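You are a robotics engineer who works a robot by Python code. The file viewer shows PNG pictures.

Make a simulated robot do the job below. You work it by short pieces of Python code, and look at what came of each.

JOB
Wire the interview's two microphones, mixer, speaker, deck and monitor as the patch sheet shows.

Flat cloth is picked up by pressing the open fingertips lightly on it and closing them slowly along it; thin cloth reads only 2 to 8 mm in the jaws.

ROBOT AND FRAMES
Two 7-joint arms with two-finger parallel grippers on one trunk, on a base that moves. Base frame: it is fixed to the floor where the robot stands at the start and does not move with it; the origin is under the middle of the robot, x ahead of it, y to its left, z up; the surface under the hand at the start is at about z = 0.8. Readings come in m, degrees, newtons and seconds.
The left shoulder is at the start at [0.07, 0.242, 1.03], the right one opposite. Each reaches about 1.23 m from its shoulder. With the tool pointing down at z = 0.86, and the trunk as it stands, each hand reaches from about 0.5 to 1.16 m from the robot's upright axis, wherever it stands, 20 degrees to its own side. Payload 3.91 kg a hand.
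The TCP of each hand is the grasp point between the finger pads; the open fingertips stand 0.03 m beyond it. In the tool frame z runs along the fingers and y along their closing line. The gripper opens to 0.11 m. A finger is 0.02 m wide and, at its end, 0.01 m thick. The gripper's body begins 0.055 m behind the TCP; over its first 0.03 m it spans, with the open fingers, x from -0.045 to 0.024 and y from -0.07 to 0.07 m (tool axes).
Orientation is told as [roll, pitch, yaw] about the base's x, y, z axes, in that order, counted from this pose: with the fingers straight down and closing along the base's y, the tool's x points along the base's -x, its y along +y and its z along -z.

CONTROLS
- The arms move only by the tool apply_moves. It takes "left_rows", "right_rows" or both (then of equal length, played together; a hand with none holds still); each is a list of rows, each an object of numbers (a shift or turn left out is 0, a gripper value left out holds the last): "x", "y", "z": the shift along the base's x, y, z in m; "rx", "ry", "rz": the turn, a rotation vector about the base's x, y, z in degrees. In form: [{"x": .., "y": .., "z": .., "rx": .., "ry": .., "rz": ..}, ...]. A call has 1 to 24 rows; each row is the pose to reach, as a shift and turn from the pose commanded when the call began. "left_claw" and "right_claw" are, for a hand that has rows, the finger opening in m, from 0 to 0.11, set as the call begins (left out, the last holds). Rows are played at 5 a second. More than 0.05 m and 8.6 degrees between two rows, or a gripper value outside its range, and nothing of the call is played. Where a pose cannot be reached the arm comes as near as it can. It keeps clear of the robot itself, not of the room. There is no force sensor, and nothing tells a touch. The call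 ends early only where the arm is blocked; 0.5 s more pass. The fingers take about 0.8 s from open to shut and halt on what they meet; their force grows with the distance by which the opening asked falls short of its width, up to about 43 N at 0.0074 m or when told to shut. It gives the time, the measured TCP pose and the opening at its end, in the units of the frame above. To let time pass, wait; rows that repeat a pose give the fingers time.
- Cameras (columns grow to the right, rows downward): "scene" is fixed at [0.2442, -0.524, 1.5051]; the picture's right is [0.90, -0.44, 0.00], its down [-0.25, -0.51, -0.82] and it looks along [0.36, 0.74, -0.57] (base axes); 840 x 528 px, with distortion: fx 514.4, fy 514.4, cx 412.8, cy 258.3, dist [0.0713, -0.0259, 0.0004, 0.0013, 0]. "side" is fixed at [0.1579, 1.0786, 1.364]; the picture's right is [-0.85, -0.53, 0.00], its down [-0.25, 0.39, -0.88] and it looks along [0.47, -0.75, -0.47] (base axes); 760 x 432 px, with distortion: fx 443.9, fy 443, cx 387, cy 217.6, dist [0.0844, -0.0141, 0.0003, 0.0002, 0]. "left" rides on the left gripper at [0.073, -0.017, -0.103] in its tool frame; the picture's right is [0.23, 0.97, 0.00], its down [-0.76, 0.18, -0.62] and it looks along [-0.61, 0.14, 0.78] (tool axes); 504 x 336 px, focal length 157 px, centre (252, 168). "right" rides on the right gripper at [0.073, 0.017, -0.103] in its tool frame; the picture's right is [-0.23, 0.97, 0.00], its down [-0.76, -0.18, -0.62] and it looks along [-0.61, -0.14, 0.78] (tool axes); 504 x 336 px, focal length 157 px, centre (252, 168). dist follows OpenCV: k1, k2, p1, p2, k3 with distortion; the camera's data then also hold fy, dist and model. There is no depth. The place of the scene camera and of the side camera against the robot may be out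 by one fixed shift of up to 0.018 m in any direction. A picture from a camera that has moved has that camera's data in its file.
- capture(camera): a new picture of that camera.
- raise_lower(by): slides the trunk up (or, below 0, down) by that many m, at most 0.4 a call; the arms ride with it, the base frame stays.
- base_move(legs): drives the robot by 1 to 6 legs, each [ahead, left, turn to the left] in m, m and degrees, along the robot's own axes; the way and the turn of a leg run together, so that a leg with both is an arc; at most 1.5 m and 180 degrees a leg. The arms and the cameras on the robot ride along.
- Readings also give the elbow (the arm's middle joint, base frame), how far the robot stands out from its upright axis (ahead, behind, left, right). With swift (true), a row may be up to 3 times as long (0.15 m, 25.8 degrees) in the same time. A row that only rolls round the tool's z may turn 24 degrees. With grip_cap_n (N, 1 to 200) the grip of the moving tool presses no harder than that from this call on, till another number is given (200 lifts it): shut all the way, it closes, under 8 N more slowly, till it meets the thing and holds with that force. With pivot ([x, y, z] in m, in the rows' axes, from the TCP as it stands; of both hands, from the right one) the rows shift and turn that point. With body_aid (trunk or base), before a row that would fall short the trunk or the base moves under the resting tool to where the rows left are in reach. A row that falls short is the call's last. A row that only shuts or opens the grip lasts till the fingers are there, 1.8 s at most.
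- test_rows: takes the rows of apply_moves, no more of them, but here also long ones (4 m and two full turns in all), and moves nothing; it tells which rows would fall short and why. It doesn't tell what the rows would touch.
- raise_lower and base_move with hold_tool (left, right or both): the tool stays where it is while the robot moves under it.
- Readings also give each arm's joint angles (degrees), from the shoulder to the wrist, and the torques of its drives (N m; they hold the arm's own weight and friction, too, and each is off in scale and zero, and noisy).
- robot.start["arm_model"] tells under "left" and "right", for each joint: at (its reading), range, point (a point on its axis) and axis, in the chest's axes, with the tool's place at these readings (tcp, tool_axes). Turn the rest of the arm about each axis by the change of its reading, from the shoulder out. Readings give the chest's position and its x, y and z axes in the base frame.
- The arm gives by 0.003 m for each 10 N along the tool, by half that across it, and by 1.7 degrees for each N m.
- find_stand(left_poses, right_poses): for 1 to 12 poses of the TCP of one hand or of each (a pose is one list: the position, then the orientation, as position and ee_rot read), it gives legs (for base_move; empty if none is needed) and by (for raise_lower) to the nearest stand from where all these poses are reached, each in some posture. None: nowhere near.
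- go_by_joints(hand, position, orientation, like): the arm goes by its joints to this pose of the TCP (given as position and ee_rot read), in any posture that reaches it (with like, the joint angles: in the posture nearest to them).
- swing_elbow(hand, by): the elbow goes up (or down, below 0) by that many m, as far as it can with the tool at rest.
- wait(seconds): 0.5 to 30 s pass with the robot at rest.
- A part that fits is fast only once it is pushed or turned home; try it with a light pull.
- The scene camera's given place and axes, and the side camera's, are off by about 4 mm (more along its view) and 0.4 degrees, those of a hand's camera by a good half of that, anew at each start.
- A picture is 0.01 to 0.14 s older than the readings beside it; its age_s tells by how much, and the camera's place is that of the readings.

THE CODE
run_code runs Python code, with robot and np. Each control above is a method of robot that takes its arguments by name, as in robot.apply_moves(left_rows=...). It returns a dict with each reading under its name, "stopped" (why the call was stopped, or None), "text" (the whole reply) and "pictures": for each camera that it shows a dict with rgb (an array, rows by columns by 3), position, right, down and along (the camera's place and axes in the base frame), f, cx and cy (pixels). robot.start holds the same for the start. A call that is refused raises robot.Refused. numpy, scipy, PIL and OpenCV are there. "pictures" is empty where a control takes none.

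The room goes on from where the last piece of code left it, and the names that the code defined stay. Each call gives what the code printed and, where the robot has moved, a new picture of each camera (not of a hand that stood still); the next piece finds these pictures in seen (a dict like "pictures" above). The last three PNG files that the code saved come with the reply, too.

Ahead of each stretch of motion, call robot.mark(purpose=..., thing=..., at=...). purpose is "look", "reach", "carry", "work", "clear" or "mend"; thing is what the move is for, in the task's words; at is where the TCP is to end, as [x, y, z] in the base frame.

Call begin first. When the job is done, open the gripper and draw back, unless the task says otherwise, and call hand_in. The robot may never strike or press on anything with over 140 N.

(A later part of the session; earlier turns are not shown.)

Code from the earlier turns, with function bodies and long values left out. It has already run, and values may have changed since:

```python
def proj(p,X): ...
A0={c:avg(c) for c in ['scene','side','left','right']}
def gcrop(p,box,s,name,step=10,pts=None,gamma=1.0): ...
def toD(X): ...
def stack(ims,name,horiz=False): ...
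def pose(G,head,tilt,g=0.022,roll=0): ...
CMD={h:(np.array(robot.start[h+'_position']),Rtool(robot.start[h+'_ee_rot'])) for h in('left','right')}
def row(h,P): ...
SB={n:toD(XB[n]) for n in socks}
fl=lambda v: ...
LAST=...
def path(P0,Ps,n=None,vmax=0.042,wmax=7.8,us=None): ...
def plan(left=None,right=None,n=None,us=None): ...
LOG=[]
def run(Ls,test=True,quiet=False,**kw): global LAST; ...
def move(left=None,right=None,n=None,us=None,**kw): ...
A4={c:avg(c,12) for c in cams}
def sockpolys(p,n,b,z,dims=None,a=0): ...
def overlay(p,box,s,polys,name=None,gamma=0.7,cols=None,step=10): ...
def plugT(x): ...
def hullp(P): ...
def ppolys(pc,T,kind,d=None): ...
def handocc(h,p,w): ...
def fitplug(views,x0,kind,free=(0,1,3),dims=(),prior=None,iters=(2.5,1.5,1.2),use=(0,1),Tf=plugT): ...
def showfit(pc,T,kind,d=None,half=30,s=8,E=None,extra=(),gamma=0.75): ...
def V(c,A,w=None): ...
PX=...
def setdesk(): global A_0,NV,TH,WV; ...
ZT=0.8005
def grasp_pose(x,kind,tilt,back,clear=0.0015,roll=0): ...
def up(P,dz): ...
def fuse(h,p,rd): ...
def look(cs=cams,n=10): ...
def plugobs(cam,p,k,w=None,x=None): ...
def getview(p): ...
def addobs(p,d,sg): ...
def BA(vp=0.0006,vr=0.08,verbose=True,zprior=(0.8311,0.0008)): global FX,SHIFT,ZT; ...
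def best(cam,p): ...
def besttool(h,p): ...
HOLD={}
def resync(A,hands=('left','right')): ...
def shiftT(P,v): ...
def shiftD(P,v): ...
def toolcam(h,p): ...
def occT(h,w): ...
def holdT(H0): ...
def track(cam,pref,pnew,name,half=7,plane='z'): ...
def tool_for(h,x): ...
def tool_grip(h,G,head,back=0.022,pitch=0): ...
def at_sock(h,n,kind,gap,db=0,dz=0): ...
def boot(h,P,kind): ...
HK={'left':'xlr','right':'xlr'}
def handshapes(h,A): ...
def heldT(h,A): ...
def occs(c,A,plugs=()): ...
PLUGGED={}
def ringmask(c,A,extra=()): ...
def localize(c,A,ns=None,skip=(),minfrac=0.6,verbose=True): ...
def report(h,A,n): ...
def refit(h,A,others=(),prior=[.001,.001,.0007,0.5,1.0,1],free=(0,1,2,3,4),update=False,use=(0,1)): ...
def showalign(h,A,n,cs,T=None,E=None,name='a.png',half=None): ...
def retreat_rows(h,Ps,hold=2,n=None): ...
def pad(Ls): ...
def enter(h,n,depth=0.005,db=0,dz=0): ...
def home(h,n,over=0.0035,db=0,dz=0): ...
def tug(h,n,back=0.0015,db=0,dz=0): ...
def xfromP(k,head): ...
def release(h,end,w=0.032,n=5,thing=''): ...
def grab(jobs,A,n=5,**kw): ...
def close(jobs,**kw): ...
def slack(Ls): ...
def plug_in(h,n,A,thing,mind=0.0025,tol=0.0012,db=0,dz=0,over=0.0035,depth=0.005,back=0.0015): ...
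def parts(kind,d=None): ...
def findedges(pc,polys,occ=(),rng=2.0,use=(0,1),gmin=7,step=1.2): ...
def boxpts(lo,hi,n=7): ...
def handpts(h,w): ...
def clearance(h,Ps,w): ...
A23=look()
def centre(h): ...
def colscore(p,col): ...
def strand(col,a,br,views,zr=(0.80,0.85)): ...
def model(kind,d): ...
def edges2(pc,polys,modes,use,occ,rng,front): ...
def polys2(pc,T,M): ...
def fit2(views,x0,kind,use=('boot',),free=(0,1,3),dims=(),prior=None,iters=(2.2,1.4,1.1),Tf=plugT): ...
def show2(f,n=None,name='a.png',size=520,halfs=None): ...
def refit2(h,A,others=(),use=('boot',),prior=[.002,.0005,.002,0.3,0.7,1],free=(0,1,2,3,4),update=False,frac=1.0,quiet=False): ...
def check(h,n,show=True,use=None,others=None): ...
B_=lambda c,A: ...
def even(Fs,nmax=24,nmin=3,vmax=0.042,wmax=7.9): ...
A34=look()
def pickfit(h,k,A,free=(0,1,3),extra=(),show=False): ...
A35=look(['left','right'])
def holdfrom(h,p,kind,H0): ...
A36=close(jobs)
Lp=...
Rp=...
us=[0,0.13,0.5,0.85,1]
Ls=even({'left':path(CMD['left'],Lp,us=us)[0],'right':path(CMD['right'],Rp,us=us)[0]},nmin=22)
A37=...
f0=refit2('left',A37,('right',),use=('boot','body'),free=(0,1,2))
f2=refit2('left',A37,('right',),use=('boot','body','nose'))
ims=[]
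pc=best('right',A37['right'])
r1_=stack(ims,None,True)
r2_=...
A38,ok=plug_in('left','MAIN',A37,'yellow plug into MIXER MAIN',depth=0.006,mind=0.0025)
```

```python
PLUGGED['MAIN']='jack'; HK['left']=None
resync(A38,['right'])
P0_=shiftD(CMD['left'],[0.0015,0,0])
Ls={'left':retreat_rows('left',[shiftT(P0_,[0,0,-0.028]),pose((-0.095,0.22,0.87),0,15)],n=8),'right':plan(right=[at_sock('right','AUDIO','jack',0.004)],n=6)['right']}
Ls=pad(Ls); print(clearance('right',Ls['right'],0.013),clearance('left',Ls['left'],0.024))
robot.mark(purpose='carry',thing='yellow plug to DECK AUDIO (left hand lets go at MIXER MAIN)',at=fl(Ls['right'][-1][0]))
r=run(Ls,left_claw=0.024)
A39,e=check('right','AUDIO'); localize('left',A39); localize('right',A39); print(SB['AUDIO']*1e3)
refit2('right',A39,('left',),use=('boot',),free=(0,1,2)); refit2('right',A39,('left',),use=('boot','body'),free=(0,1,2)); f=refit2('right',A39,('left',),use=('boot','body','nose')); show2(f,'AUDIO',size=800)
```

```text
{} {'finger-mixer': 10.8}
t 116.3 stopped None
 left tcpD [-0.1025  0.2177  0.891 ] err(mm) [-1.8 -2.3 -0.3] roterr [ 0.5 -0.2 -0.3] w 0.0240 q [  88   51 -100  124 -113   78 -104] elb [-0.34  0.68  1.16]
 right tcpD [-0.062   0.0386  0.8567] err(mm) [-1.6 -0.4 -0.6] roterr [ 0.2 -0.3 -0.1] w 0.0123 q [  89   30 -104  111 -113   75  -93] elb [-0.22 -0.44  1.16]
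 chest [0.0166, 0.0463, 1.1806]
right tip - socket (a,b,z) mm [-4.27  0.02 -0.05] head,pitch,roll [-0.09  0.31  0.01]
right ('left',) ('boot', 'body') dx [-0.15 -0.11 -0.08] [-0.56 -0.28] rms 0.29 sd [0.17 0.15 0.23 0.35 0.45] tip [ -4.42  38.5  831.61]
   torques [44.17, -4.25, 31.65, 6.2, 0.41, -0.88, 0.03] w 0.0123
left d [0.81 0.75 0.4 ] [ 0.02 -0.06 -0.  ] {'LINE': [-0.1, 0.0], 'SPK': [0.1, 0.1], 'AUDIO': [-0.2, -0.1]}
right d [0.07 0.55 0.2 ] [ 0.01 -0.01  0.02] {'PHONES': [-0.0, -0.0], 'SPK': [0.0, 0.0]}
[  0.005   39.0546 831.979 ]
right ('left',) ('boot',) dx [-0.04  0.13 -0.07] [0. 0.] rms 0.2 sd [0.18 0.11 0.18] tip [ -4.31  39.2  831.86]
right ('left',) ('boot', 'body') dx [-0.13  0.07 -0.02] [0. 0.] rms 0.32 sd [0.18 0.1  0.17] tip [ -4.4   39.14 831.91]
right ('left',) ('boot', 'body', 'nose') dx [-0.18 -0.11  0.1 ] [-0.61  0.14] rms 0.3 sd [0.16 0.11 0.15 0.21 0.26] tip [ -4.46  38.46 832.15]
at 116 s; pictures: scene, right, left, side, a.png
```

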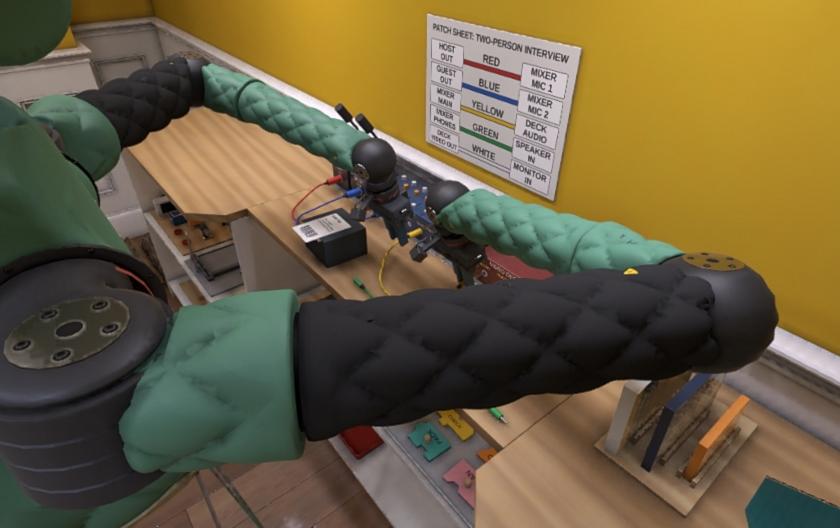

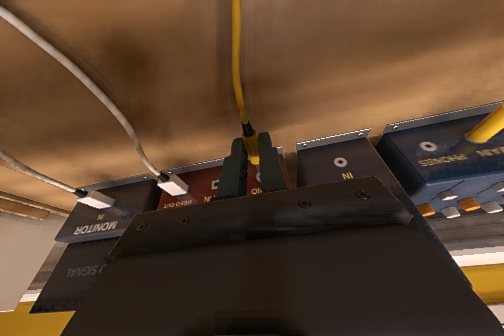

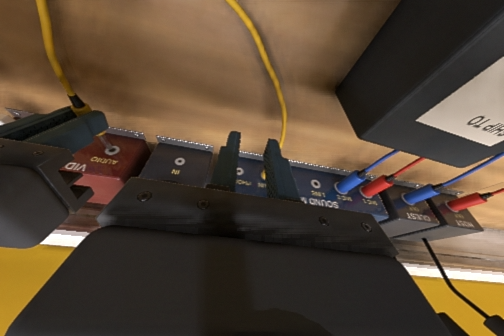

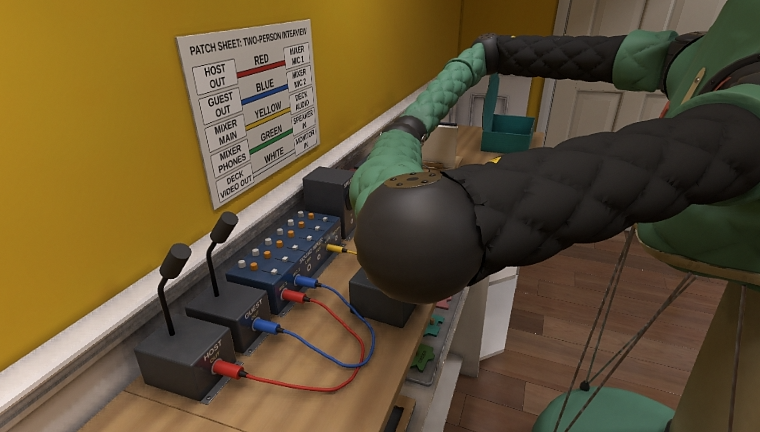

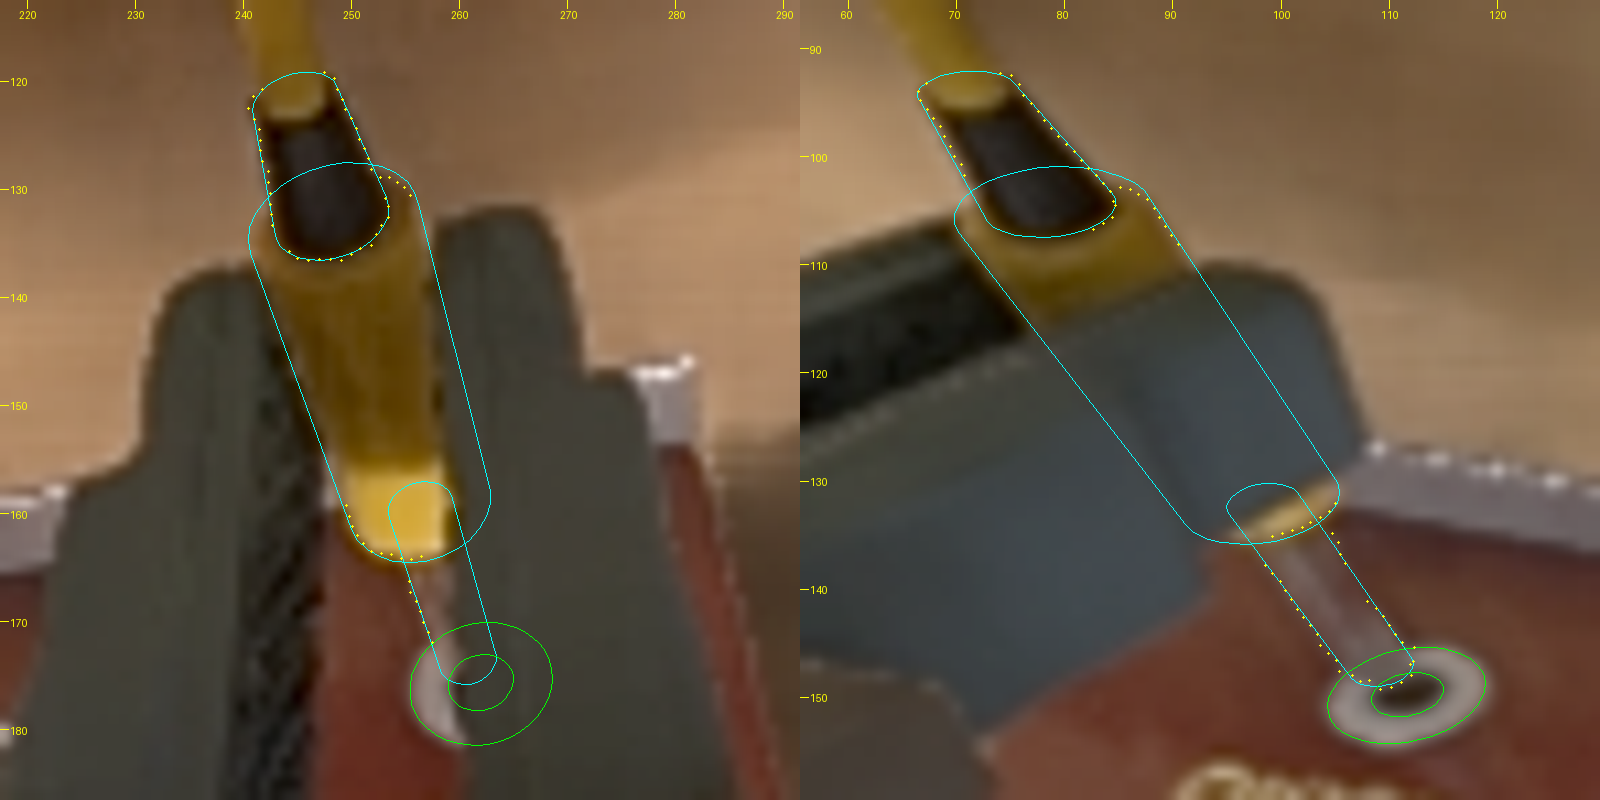

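```python
HOLD['right']=holdT(HOLD['right'])([-0.00015,-0.00005,0.00003,-0.4,0,0])
A40,ok=plug_in('right','AUDIO',A39,'yellow plug into DECK AUDIO',depth=0.006,mind=0.0025)
```

```text
right tip - socket (a,b,z) mm [ 5.74  0.08 -0.74] head,pitch,roll [ 0.08  0.04 -0.4 ]
right ('left',) ('boot', 'body') dx [-0.06  0.    0.05] [-0.09 -0.31] rms 0.27 sd [0.2  0.13 0.24 0.26 0.46] tip [  5.68  39.07 831.03]
   torques [41.61, -3.14, 28.66, 4.65, 0.37, -0.95, -0.15] w 0.0123
right tip - socket (a,b,z) mm [28.02  0.04 -0.42] head,pitch,roll [ 0.09 -0.84 -0.14]
right ('left',) ('boot', 'body') dx [ 0.4  -0.06 -0.43] [-0.08 -0.32] rms 0.25 sd [0.24 0.13 0.28 0.27 0.56] tip [ 28.41  38.96 830.86]
   torques [45.44, -2.21, 31.58, -0.31, -1.6, -1.1, -0.14] w 0.0123
right tip - socket (a,b,z) mm [28.25  0.04 -0.35] head,pitch,roll [ 0.04 -0.08 -0.14]
right ('left',) ('boot', 'body') dx [ 0.3  -0.09 -0.48] [-0.04 -0.31] rms 0.23 sd [0.23 0.13 0.27 0.25 0.51] tip [ 28.55  38.97 830.89]
   torques [42.02, -5.56, 28.21, 8.41, 1.64, -0.92, 0.22] w 0.0123
fast
at 121 s; pictures: scene, right, side, a.png
```

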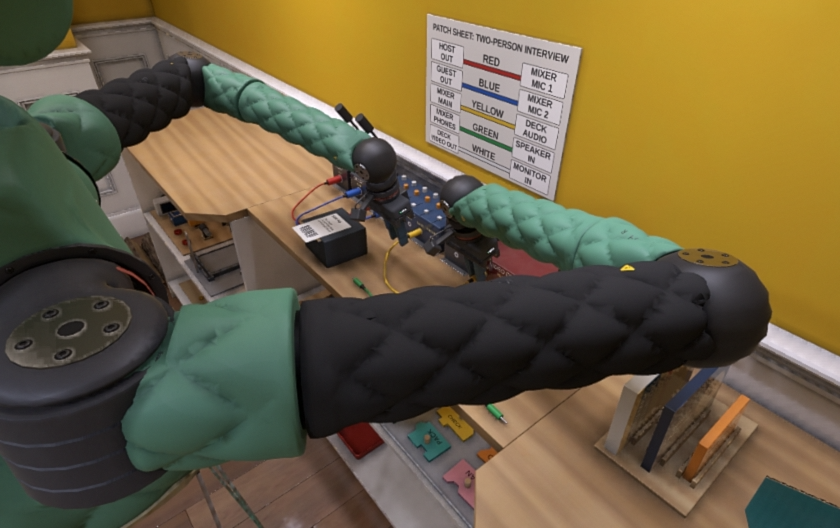

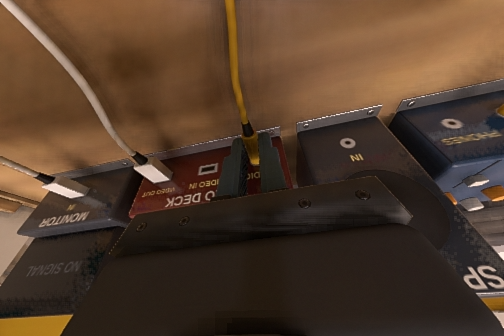

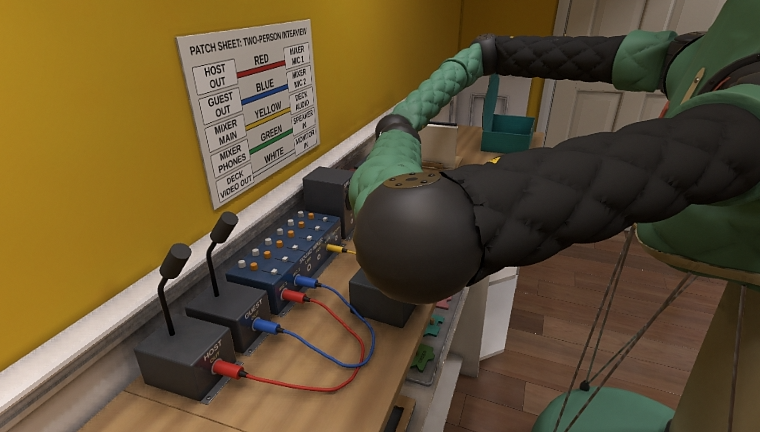

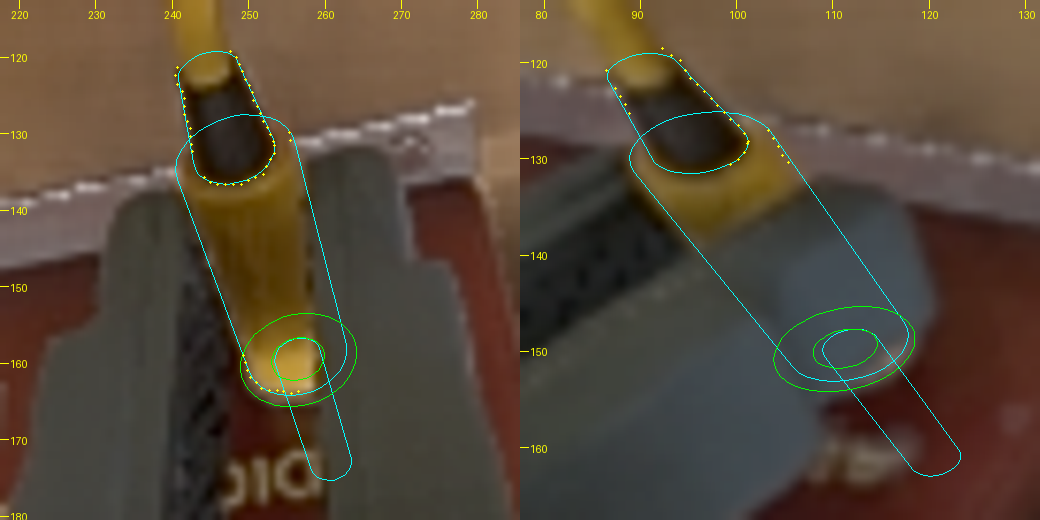

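```python
PLUGGED['AUDIO']='jack'
def wire(pc,t,R,lo,hi):
    out=[]
    for z in(lo[2],hi[2]): out.append(proj(pc,t+np.array([[lo[0],lo[1],z],[hi[0],lo[1],z],[hi[0],hi[1],z],[lo[0],hi[1],z]])@R.T))
    return out
ims=[]
for A,c,h,hf in((A4,'scene','right',40),(A34,'scene','right',45),(A0,'scene','left',36),(A23,'side','left',45)):
    t,R=besttool(h,A[h]); pc=best(c,A[c]); u=proj(pc,t-R[:,2]*0.06).round().astype(int)
    ims.append(overlay(pc,(u[0]-hf,u[1]-hf,u[0]+hf,u[1]+hf),240/hf,wire(pc,t,R,[-.045,-.02,-.055],[-.024,.02,-.105])+wire(pc,t,R,[-.024,-.054,-.055],[.024,.054,-.055]),gamma=0.45,cols=[(0,255,255)]*2+[(255,255,0)]*2))
stack(ims,'a.png',True)
for tilt,back in((18,0.018),(21,0.018),(23,0.017),(23,0.018)):
    x=np.array(PX['gR']); x[2]=ZT+0.0055; G=grasp_pose(x,'mini',tilt,back,0.0003); H_=HOLD['right']; HOLD['right']=(G[1].T@(plugT(x)[0]-G[0]),G[1].T@plugT(x)[1]); P=at_sock('right','SPK','mini',-0.014); HOLD['right']=H_
    print(tilt,back,clearance('right',[P],0.02),'worst-case corner',toD(P[0]+P[1]@np.array([-0.045,0,-0.055])))
```

```text
18 0.018 {'finger-speaker': 7.8, 'motor-speaker': 3.9} worst-case corner [-0.0008  0.1291  0.9246]
21 0.018 {'finger-speaker': 8.0, 'motor-speaker': 9.4} worst-case corner [-0.0058  0.1291  0.9258]
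23 0.017 {'finger-speaker': 7.2, 'motor-speaker': 12.1} worst-case corner [-0.0082  0.1291  0.9265]
23 0.018 {'finger-speaker': 8.2, 'motor-speaker': 13.1} worst-case corner [-0.0092  0.1291  0.9265]
at 121 s; pictures: a.png
```

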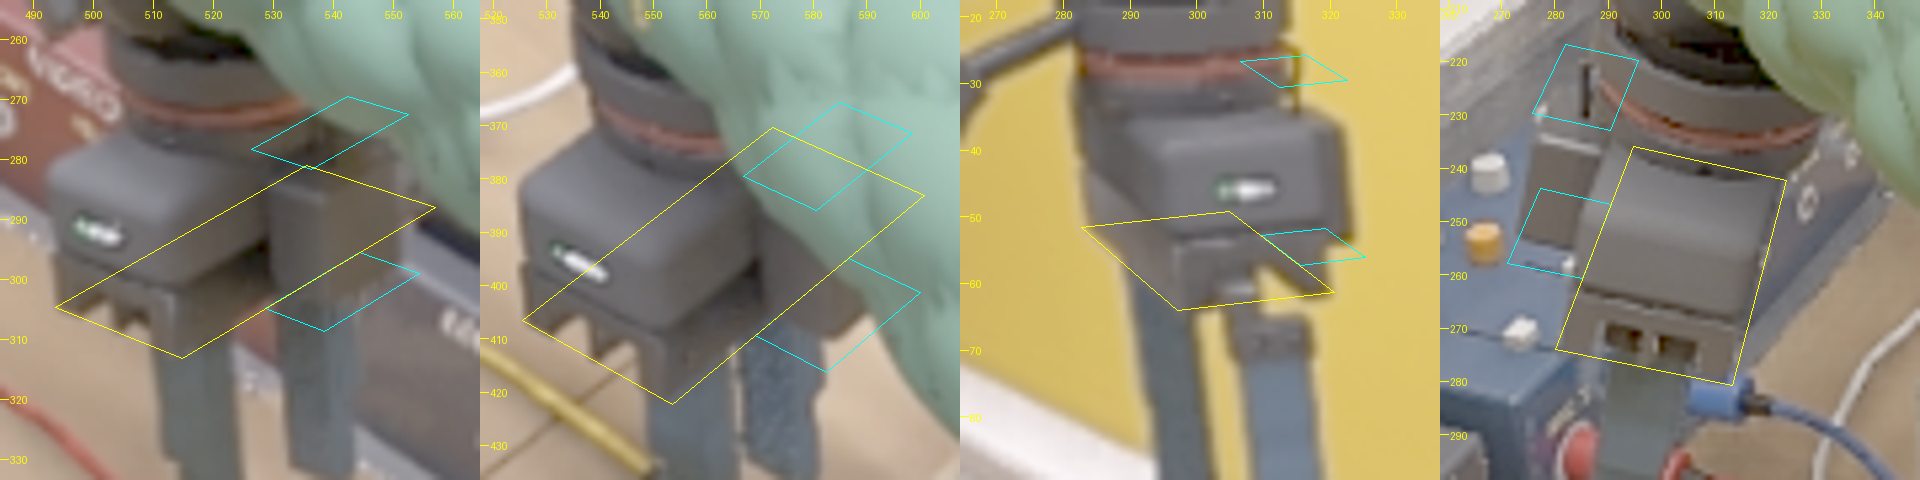

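```python
HK['right']=None
for k,hd in(('gL',88),('gR',-91.5)): PX[k]=np.array([PX[k][0],PX[k][1],ZT+0.0055,hd,0,0])
GL=grasp_pose(PX['gL'],'mini',15,0.017,0.0007); GR=grasp_pose(PX['gR'],'mini',21,0.018,0.0005)
resync(A40,['left'])
P0_=shiftD(CMD['right'],[0.0015,0,0])
fR,_=path(CMD['right'],[shiftT(P0_,[0,0,-0.03]),pose((-0.19,-0.16,0.875),-68,20),up(GR,0.018)],us=[0,0.1,0.72,1])
fL,_=path(CMD['left'],[pose((-0.185,0.208,0.865),65,15),up(GL,0.018)],us=[0,0.7,1])
Ls=pad({'right':[CMD['right']]*2+even({'right':fR},nmax=22)['right'],'left':[CMD['left']]*2+even({'left':fL},nmax=22,nmin=18)['left']})
print(len(Ls['left']),np.round([np.linalg.norm(a[0]-b[0]) for a,b in zip(Ls['left'],Ls['right'])],2),clearance('right',Ls['right'],0.024),clearance('left',Ls['left'],0.024))
robot.mark(purpose='reach',thing='green cable, both plugs (right hand lets go at DECK AUDIO)',at=fl(GL[0]))
r=run(Ls,right_claw=0.024)
A41=look(); localize('left',A41); localize('right',A41)
fa=pickfit('left','gL',A41); fb=pickfit('right','gR',A41); stack([show2(fa,name=None),show2(fb,name=None)],'a.png',True)
```

```text
20 [0.2  0.2  0.2  0.2  0.19 0.2  0.22 0.24 0.26 0.28 0.31 0.33 0.35 0.36 0.38 0.39 0.4  0.4  0.4  0.4 ] {'finger-deck': 12.1, 'motor-speaker': 11.0} {}
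t 126.0 stopped None
 left tcpD [-0.2163  0.199   0.8508] err(mm) [-0.2  0.1 -0.3] roterr [-0.  -0.   0.3] w 0.0240 q [  78   46  -95  129 -108  100   -8] elb [-0.31  0.64  1.1 ]
 right tcpD [-0.2304 -0.204   0.85  ] err(mm) [-1.2  0.8 -0.9] roterr [ 0.3  0.4 -0.1] w 0.0246 q [  85   52 -104  131 -108   99   -8] elb [-0.35 -0.61  1.14]
 chest [0.0174, 0.0431, 1.1829]
left d [ 0.22 -0.13  0.1 ] [ 0.   -0.01 -0.02] {'LINE': [0.0, 0.0], 'AUX': [-0.0, -0.0]}
no rings right
gL [-0.2152  0.2231  0.8063 88.1364  0.      0.    ] z-ZT 5.5 0.26 [0.16 0.21 0.35]
gR [ -0.2311  -0.2331   0.8063 -93.2169   0.       0.    ] z-ZT 5.5 0.26 [0.17 0.19 0.37]
at 126 s; pictures: scene, right, left, side, a.png
```

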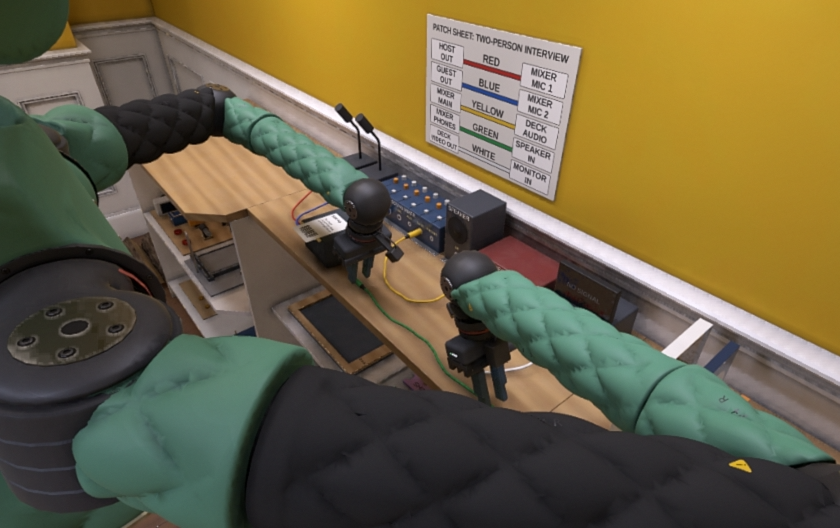

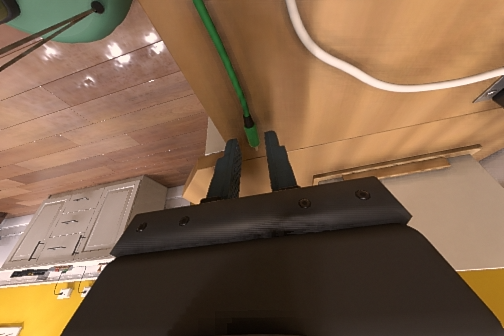

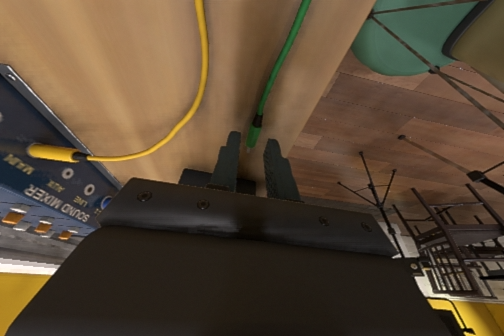

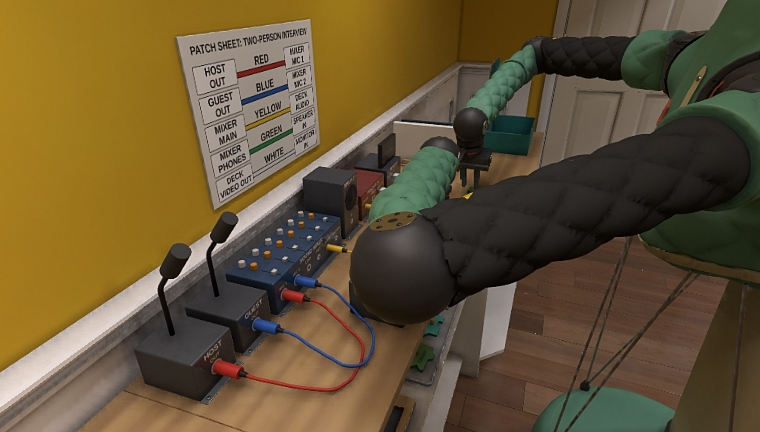

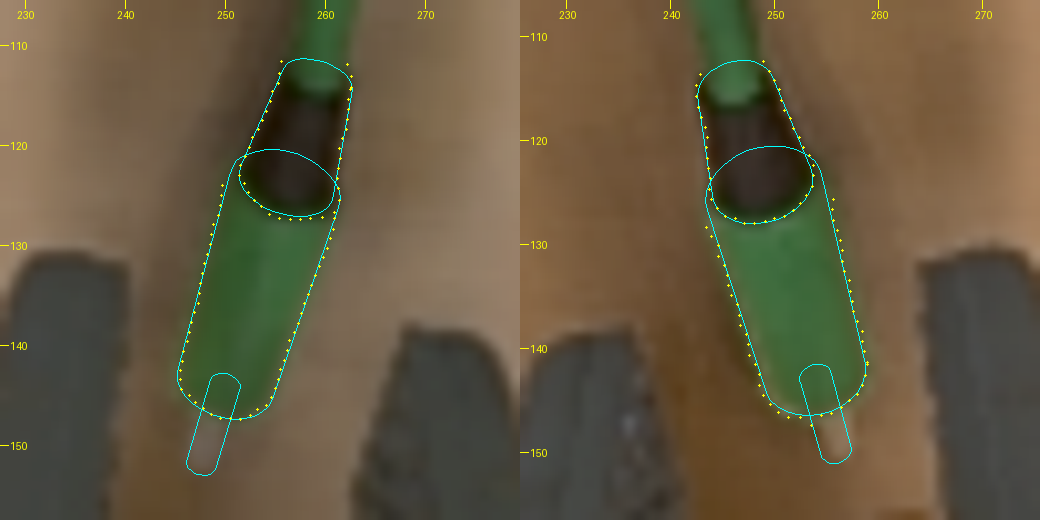

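```python
PX['gR'][3]=-92.5
resync(A41)
GL=grasp_pose(PX['gL'],'mini',15,0.017,0.0008); GR=grasp_pose(PX['gR'],'mini',21,0.018,0.0003)
r=move([up(GL,0.009),GL],[up(GR,0.009),GR],n=6,left_claw=0.020,right_claw=0.020)
print(r['left_joint torques'],LOG[-2]['left_joint torques'],'\n',r['right_joint torques'],LOG[-2]['right_joint torques'])
A42=look(); localize('left',A42)
fs=[]
for h,k in(('left','gL'),('right','gR')):
    fs.append(pickfit(h,k,A42)); t,R=besttool(h,A42[h]); print(h,'plug in tool',R.T@(plugT(PX[k])[0]-t),'clear',((t+R@[0.01,0,0.03])[2]-ZT)*1e3)
stack([show2(f,name=None) for f in fs],'a.png',True)
```

```text
t 127.7 stopped None
 left tcpD [-0.2162  0.1997  0.8312] err(mm) [-0.2  0.8 -2. ] roterr [-0.   0.2  0.1] w 0.0203 q [  77   45  -96  128 -109   99   -8] elb [-0.31  0.64  1.09]
 right tcpD [-0.2304 -0.2045  0.8336] err(mm) [-0.5  0.5  0.9] roterr [-0.1 -0.4  0. ] w 0.0202 q [  84   52 -105  130 -110   99   -7] elb [-0.35 -0.61  1.13]
 chest [0.0175, 0.0432, 1.1829]
[35.85, 3.59, 16.28, 4.0, 0.01, 0.64, 0.02] [37.4, 2.82, 15.28, 3.47, -0.01, 0.59, 0.11] 
 [32.81, -3.96, 25.04, 9.57, 0.26, -0.85, 0.21] [33.81, -3.19, 25.61, 8.07, 0.52, -0.64, -0.09]
left d [ 0.25 -0.12  0.25] [ 0.02 -0.02 -0.02] {'LINE': [0.0, 0.0], 'AUX': [-0.0, -0.0]}
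gL [-0.2143  0.2232  0.8063 86.62    0.      0.    ] z-ZT 5.5 0.36 [0.16 0.2  0.35]
left plug in tool [-0.0165 -0.0008  0.0313] clear -0.10391839710077733
gR [ -0.2313  -0.2323   0.8063 -93.3418   0.       0.    ] z-ZT 5.5 0.36 [0.17 0.21 0.35]
right plug in tool [-0.0163 -0.0007  0.036 ] clear 1.6119968054086886
at 128 s; pictures: scene, right, left, side, a.png
```

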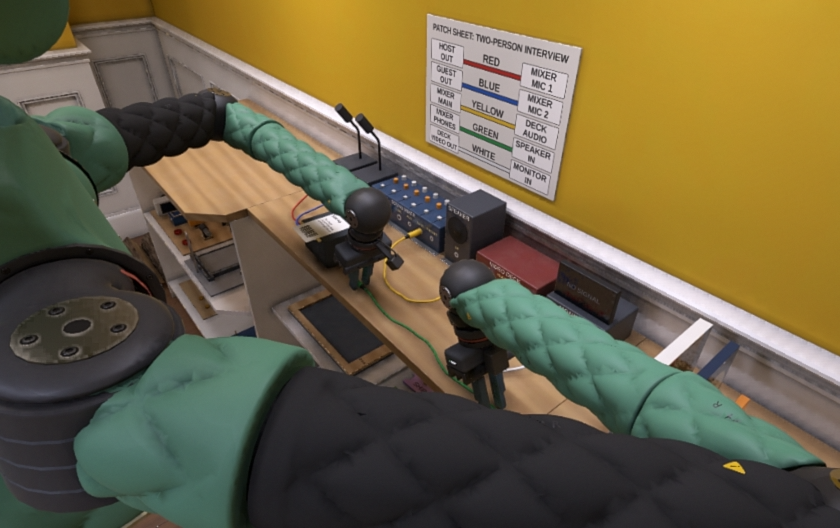

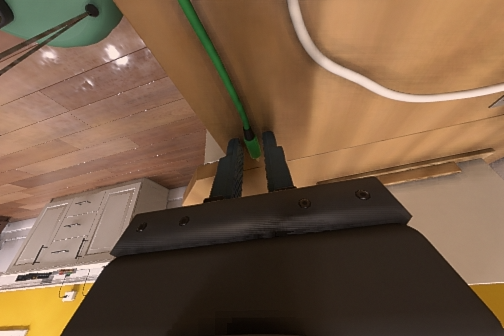

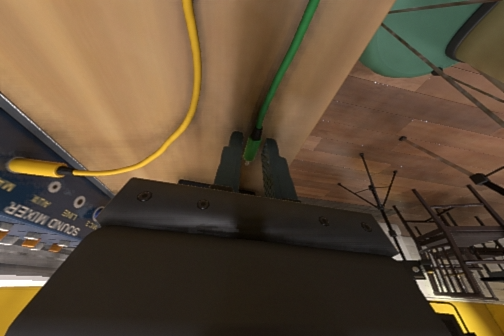

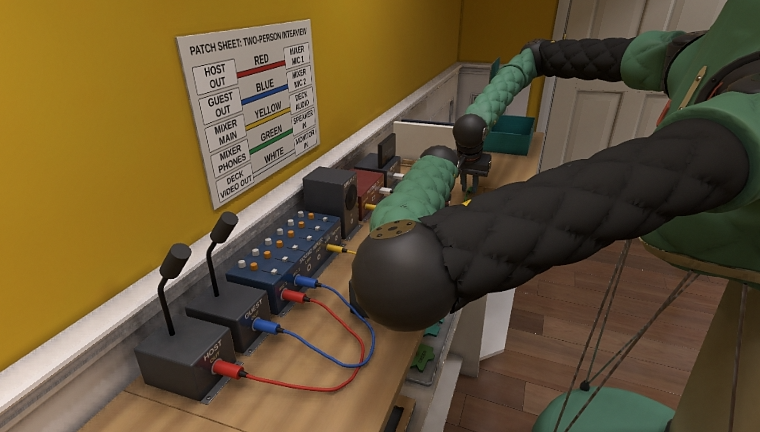

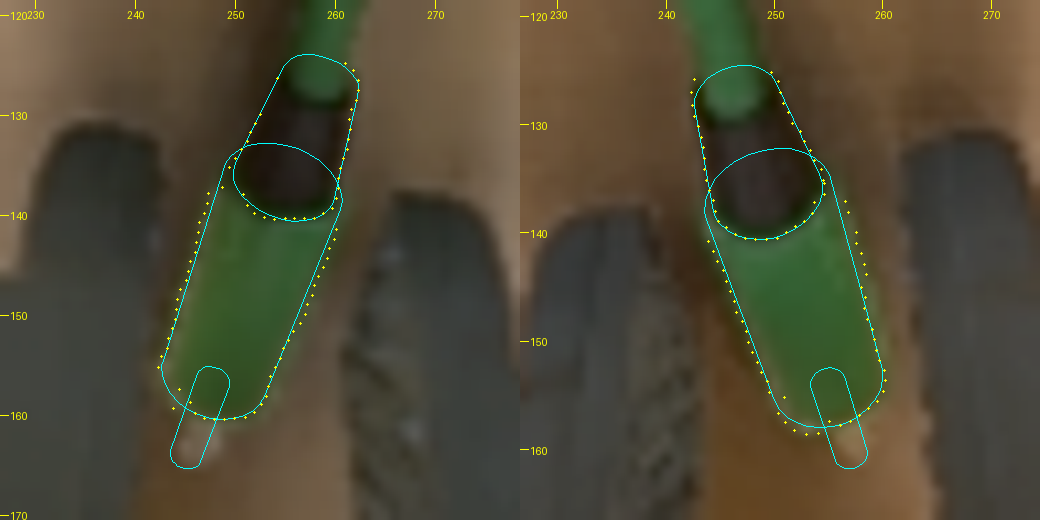

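```python
from PIL import Image
ims=[]
for c in ['scene','side','left','right']:
    r=robot.capture(camera=c); p=r['pictures'][c]; Image.fromarray(p['rgb']).resize((p['rgb'].shape[1]*2,p['rgb'].shape[0]*2),Image.LANCZOS).save(f'/tmp/c_{c}.png') if c in('scene',) else ims.append(Image.fromarray(p['rgb']))
W=Image.new('RGB',(2016,672)); W.paste(ims[1].resize((1008,672),Image.LANCZOS),(0,0)); W.paste(ims[2].resize((1008,672),Image.LANCZOS),(1008,0)); W=W.resize((1900,633)); W.save('/tmp/c_h.png')
print(r['text'])
```

```text
taken
at 128 s; pictures: c_scene.png, c_h.png
```

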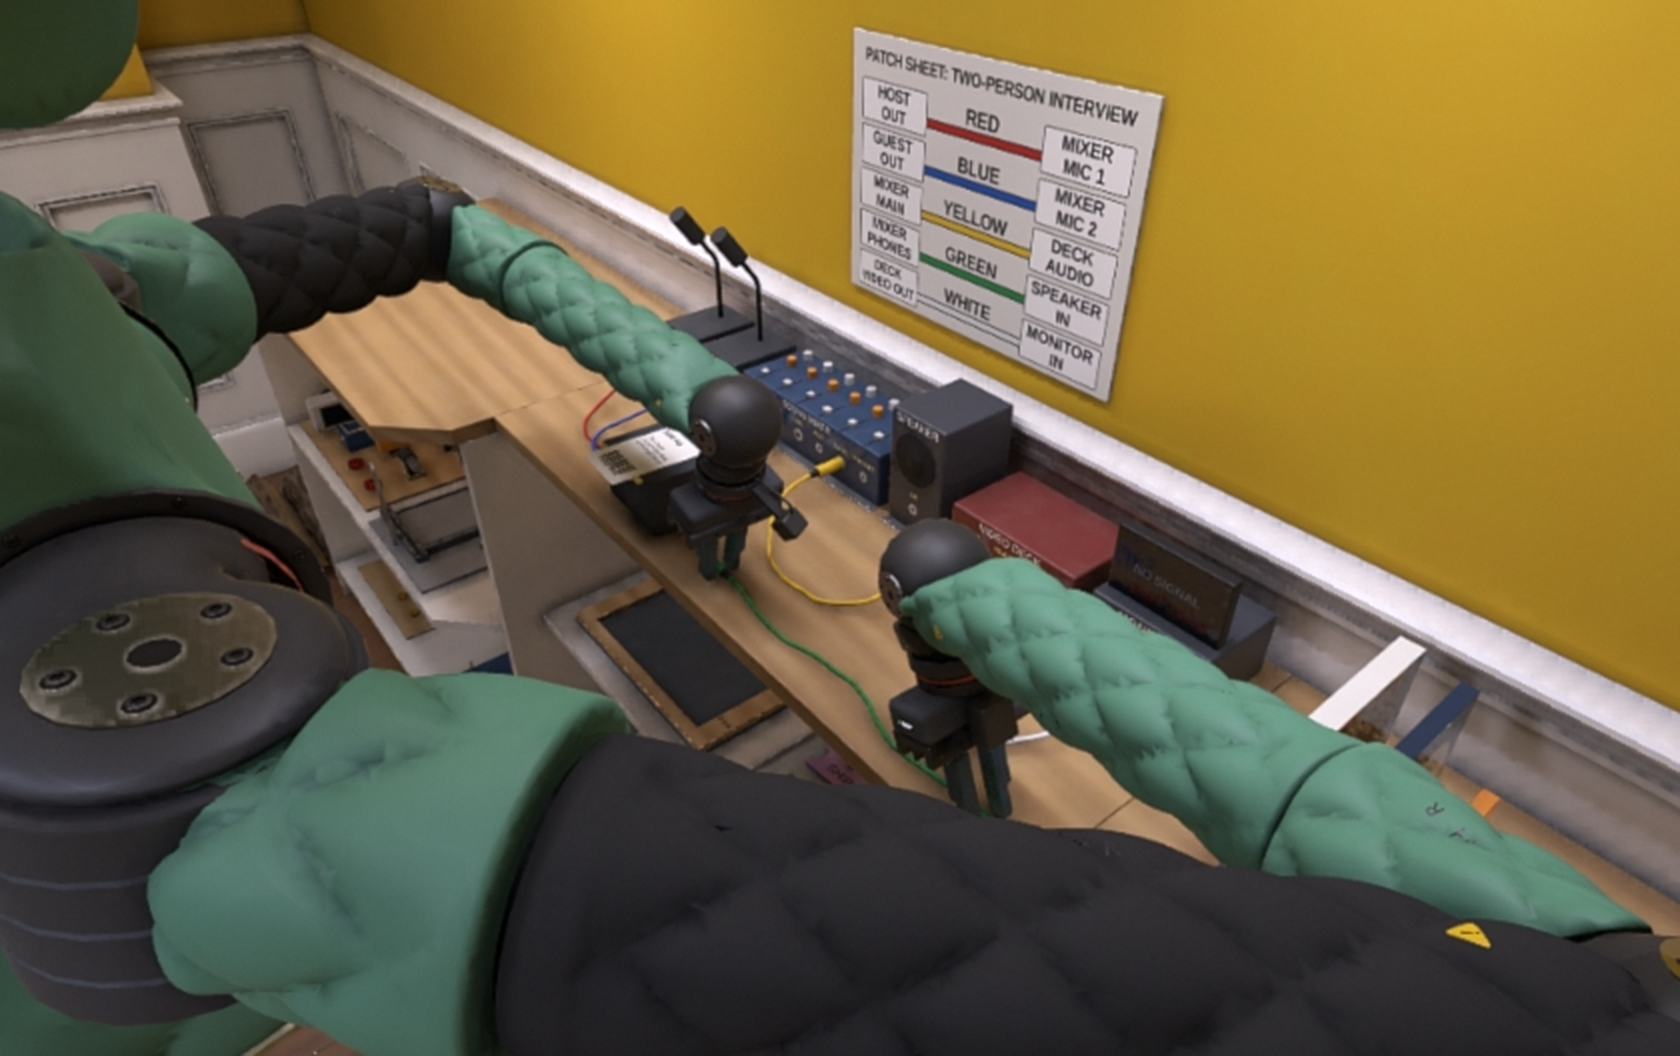

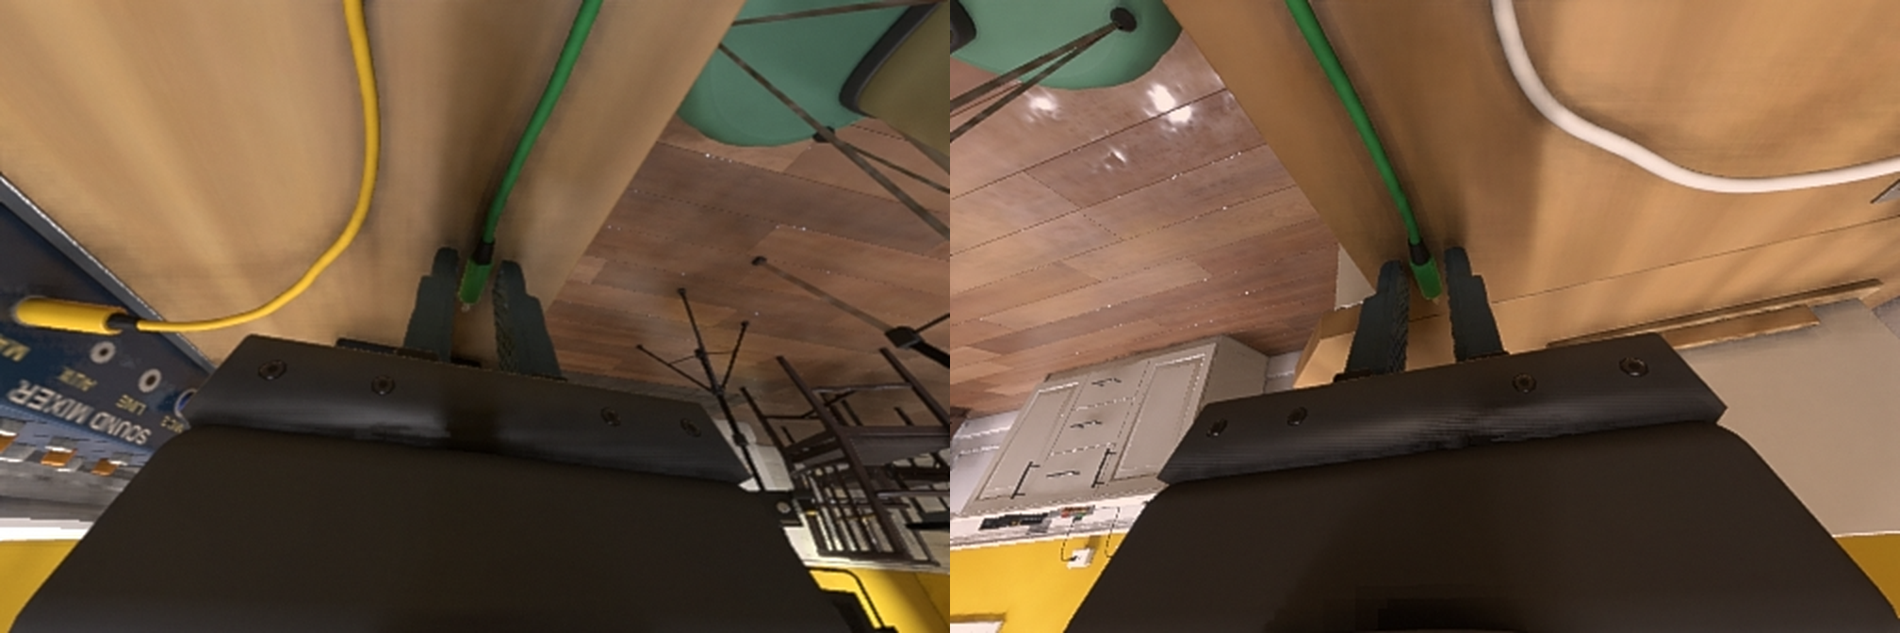

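```python
jobs={'left':('gL',15,0.017,0.001),'right':('gR',21,0.018,0.0005)}
Pr=up(CMD['right'],-0.0012)
robot.mark(purpose='reach',thing='green cable plugs',at=fl(Pr[0]))
run({'right':[Pr]})
A=close(jobs); A43=A
print(HOLD, LAST['left_gripper_width'],LAST['right_gripper_width'])
```

```text
t 128.1 stopped None
 left tcpD [-0.2163  0.1996  0.8313] err(mm) [-0.3  0.7 -1.9] roterr [-0.1  0.2  0.1] w 0.0203 q [  77   45  -96  128 -109   99   -8] elb [-0.31  0.64  1.09]
 right tcpD [-0.2305 -0.2046  0.8312] err(mm) [-0.6  0.4 -0.3] roterr [-0.1 -0.4  0. ] w 0.0202 q [  83   52 -105  130 -110   98   -7] elb [-0.35 -0.61  1.13]
 chest [0.0174, 0.0431, 1.1828]
t 129.1 stopped None
 left tcpD [-0.2168  0.1996  0.8323] err(mm) [-0.7  0.7 -0.9] roterr [-0.   0.2  0.1] w 0.0103 q [  77   45  -96  128 -109   99   -8] elb [-0.31  0.64  1.09]
 right tcpD [-0.2303 -0.2043  0.8308] err(mm) [-0.4  0.7 -0.7] roterr [-0.2 -0.3 -0. ] w 0.0103 q [  83   52 -105  130 -110   98   -7] elb [-0.35 -0.61  1.13]
 chest [0.0174, 0.0432, 1.1829]
left d [ 0.55 -0.43 -0.04] [-0.01 -0.01 -0.05] {'LINE': [0.0, 0.0], 'AUX': [-0.0, -0.0]}
left hold [-16.4652  -0.4381  30.9964] fit [-0.2555 -0.4625] [-0.2153 -0.028 ] rms 0.25
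  tip clearance -0.3790741674676301
no rings right
right hold [-15.9343  -0.0524  32.8036] fit [-0.6556  0.2128] [-0.4731  0.208 ] rms 0.27
  tip clearance -1.194638272730475
{'left': (array([-0.0165, -0.0004,  0.031 ]), array([[-0.966 , -0.0019, -0.2586],
       [-0.002 ,  1.    , -0.    ],
       [ 0.2586,  0.0005, -0.966 ]])), 'right': (array([-0.0159, -0.0001,  0.0328]), array([[-0.9336, -0.0077, -0.3583],
       [-0.0083,  1.    ,  0.    ],
       [ 0.3582,  0.003 , -0.9336]]))} 0.0103 0.0103
at 129 s; pictures: scene, right, left, side, hold.png
```

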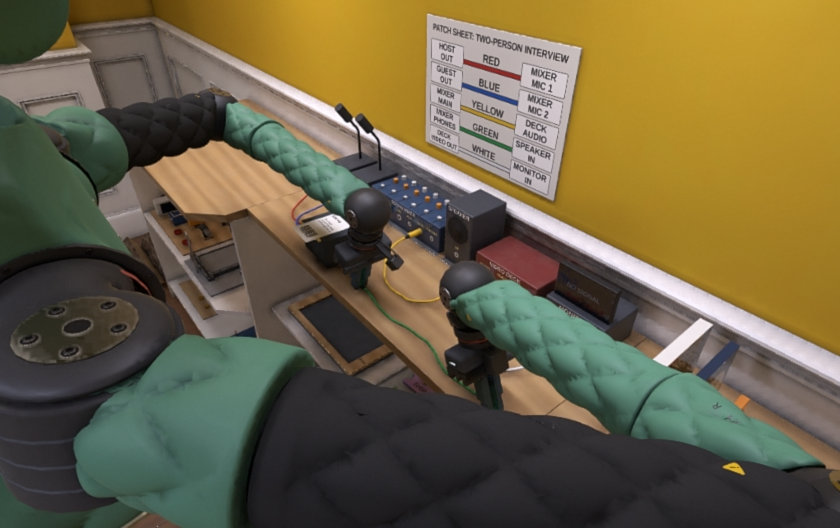

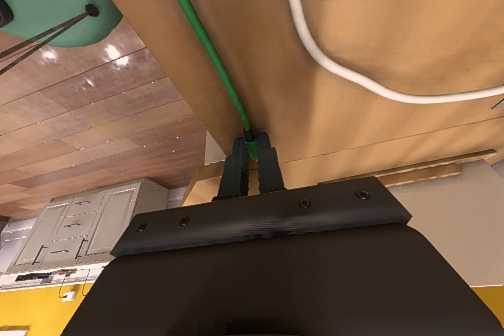

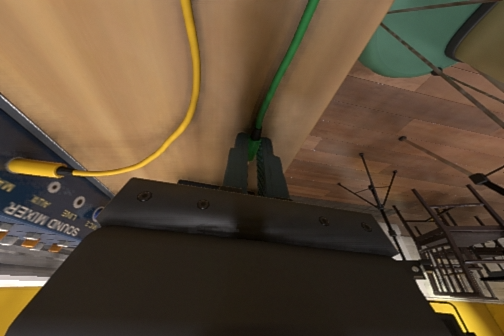

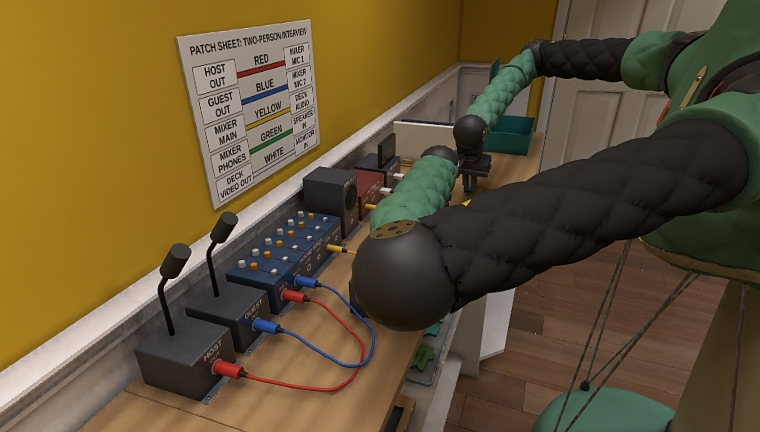

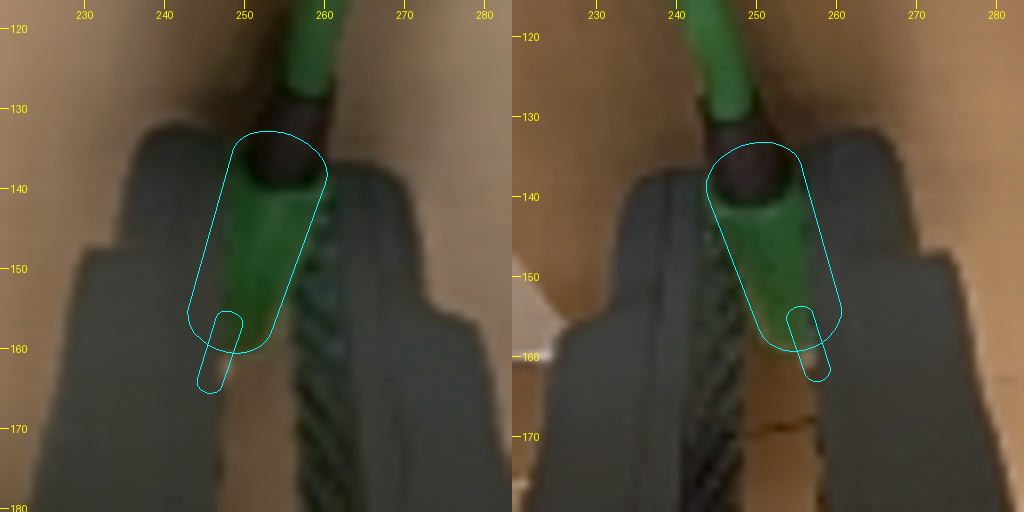

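```python
resync(A43,['left'])
Lp=[tool_grip('left',(-0.214,0.195,0.85),80,0.017),tool_grip('left',(-0.17,0.185,0.885),40,0.017),tool_grip('left',(-0.075,0.214,0.858),4,0.017),at_sock('left','PHONES','mini',0.004)]
Rp=[tool_grip('right',(-0.228,-0.19,0.852),-85,0.017),tool_grip('right',(-0.19,-0.09,0.895),-48,0.017),tool_grip('right',(-0.115,0.005,0.882),-10,0.017),tool_grip('right',(-0.08,0.035,0.865),0,0.017)]
us=[0,0.18,0.52,0.82,1]
Ls=even({'left':path(CMD['left'],Lp,us=us)[0],'right':path(CMD['right'],Rp,us=us)[0]})
print(len(Ls['left']),slack(Ls))
for h in Ls: print(h,clearance(h,Ls[h],0.011))
print(np.round([np.linalg.norm(a[0]-b[0]) for a,b in zip(Ls['left'],Ls['right'])],3))
for a,b in zip(Ls['left'],Ls['right']): print(toD(boot('left',a,'mini')).round(3),toD(boot('right',b,'mini')).round(3))
print(robot.test_rows(**{h+'_rows':[row(h,P) for P in Ls[h]] for h in Ls})['text'])
```

```text
18 [0.377 0.376 0.372 0.36  0.341 0.32  0.3   0.281 0.263 0.246 0.234 0.226 0.221 0.216 0.208 0.199 0.193 0.191 0.19 ]
left {'motor-speaker': 20.0}
right {}
[0.404 0.399 0.387 0.368 0.347 0.325 0.305 0.285 0.266 0.251 0.24  0.231 0.223 0.212 0.201 0.194 0.192 0.191]
[-0.216  0.184  0.807] [-0.229 -0.192  0.808]
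[-0.216  0.182  0.815] [-0.229 -0.19   0.815]
[-0.217  0.178  0.832] [-0.23  -0.182  0.833]
[-0.218  0.173  0.851] [-0.23  -0.167  0.853]
[-0.216  0.171  0.863] [-0.228 -0.149  0.867]
[-0.211  0.17   0.872] [-0.224 -0.129  0.879]
[-0.204  0.169  0.879] [-0.218 -0.111  0.887]
[-0.196  0.17   0.883] [-0.212 -0.092  0.893]
[-0.188  0.171  0.885] [-0.205 -0.075  0.895]
[-0.176  0.175  0.884] [-0.196 -0.058  0.894]
[-0.159  0.184  0.88 ] [-0.184 -0.041  0.893]
[-0.14   0.194  0.874] [-0.17  -0.024  0.89 ]
[-0.118  0.205  0.866] [-0.153 -0.007  0.886]
[-0.096  0.213  0.858] [-0.136  0.01   0.882]
[-0.077  0.215  0.847] [-0.12   0.023  0.875]
[-0.063  0.217  0.837] [-0.108  0.031  0.869]
[-0.058  0.217  0.833] [-0.103  0.035  0.865]
[-0.057  0.217  0.832] [-0.102  0.035  0.865]
every row is in reach
at 129 s; pictures: scene, side
```

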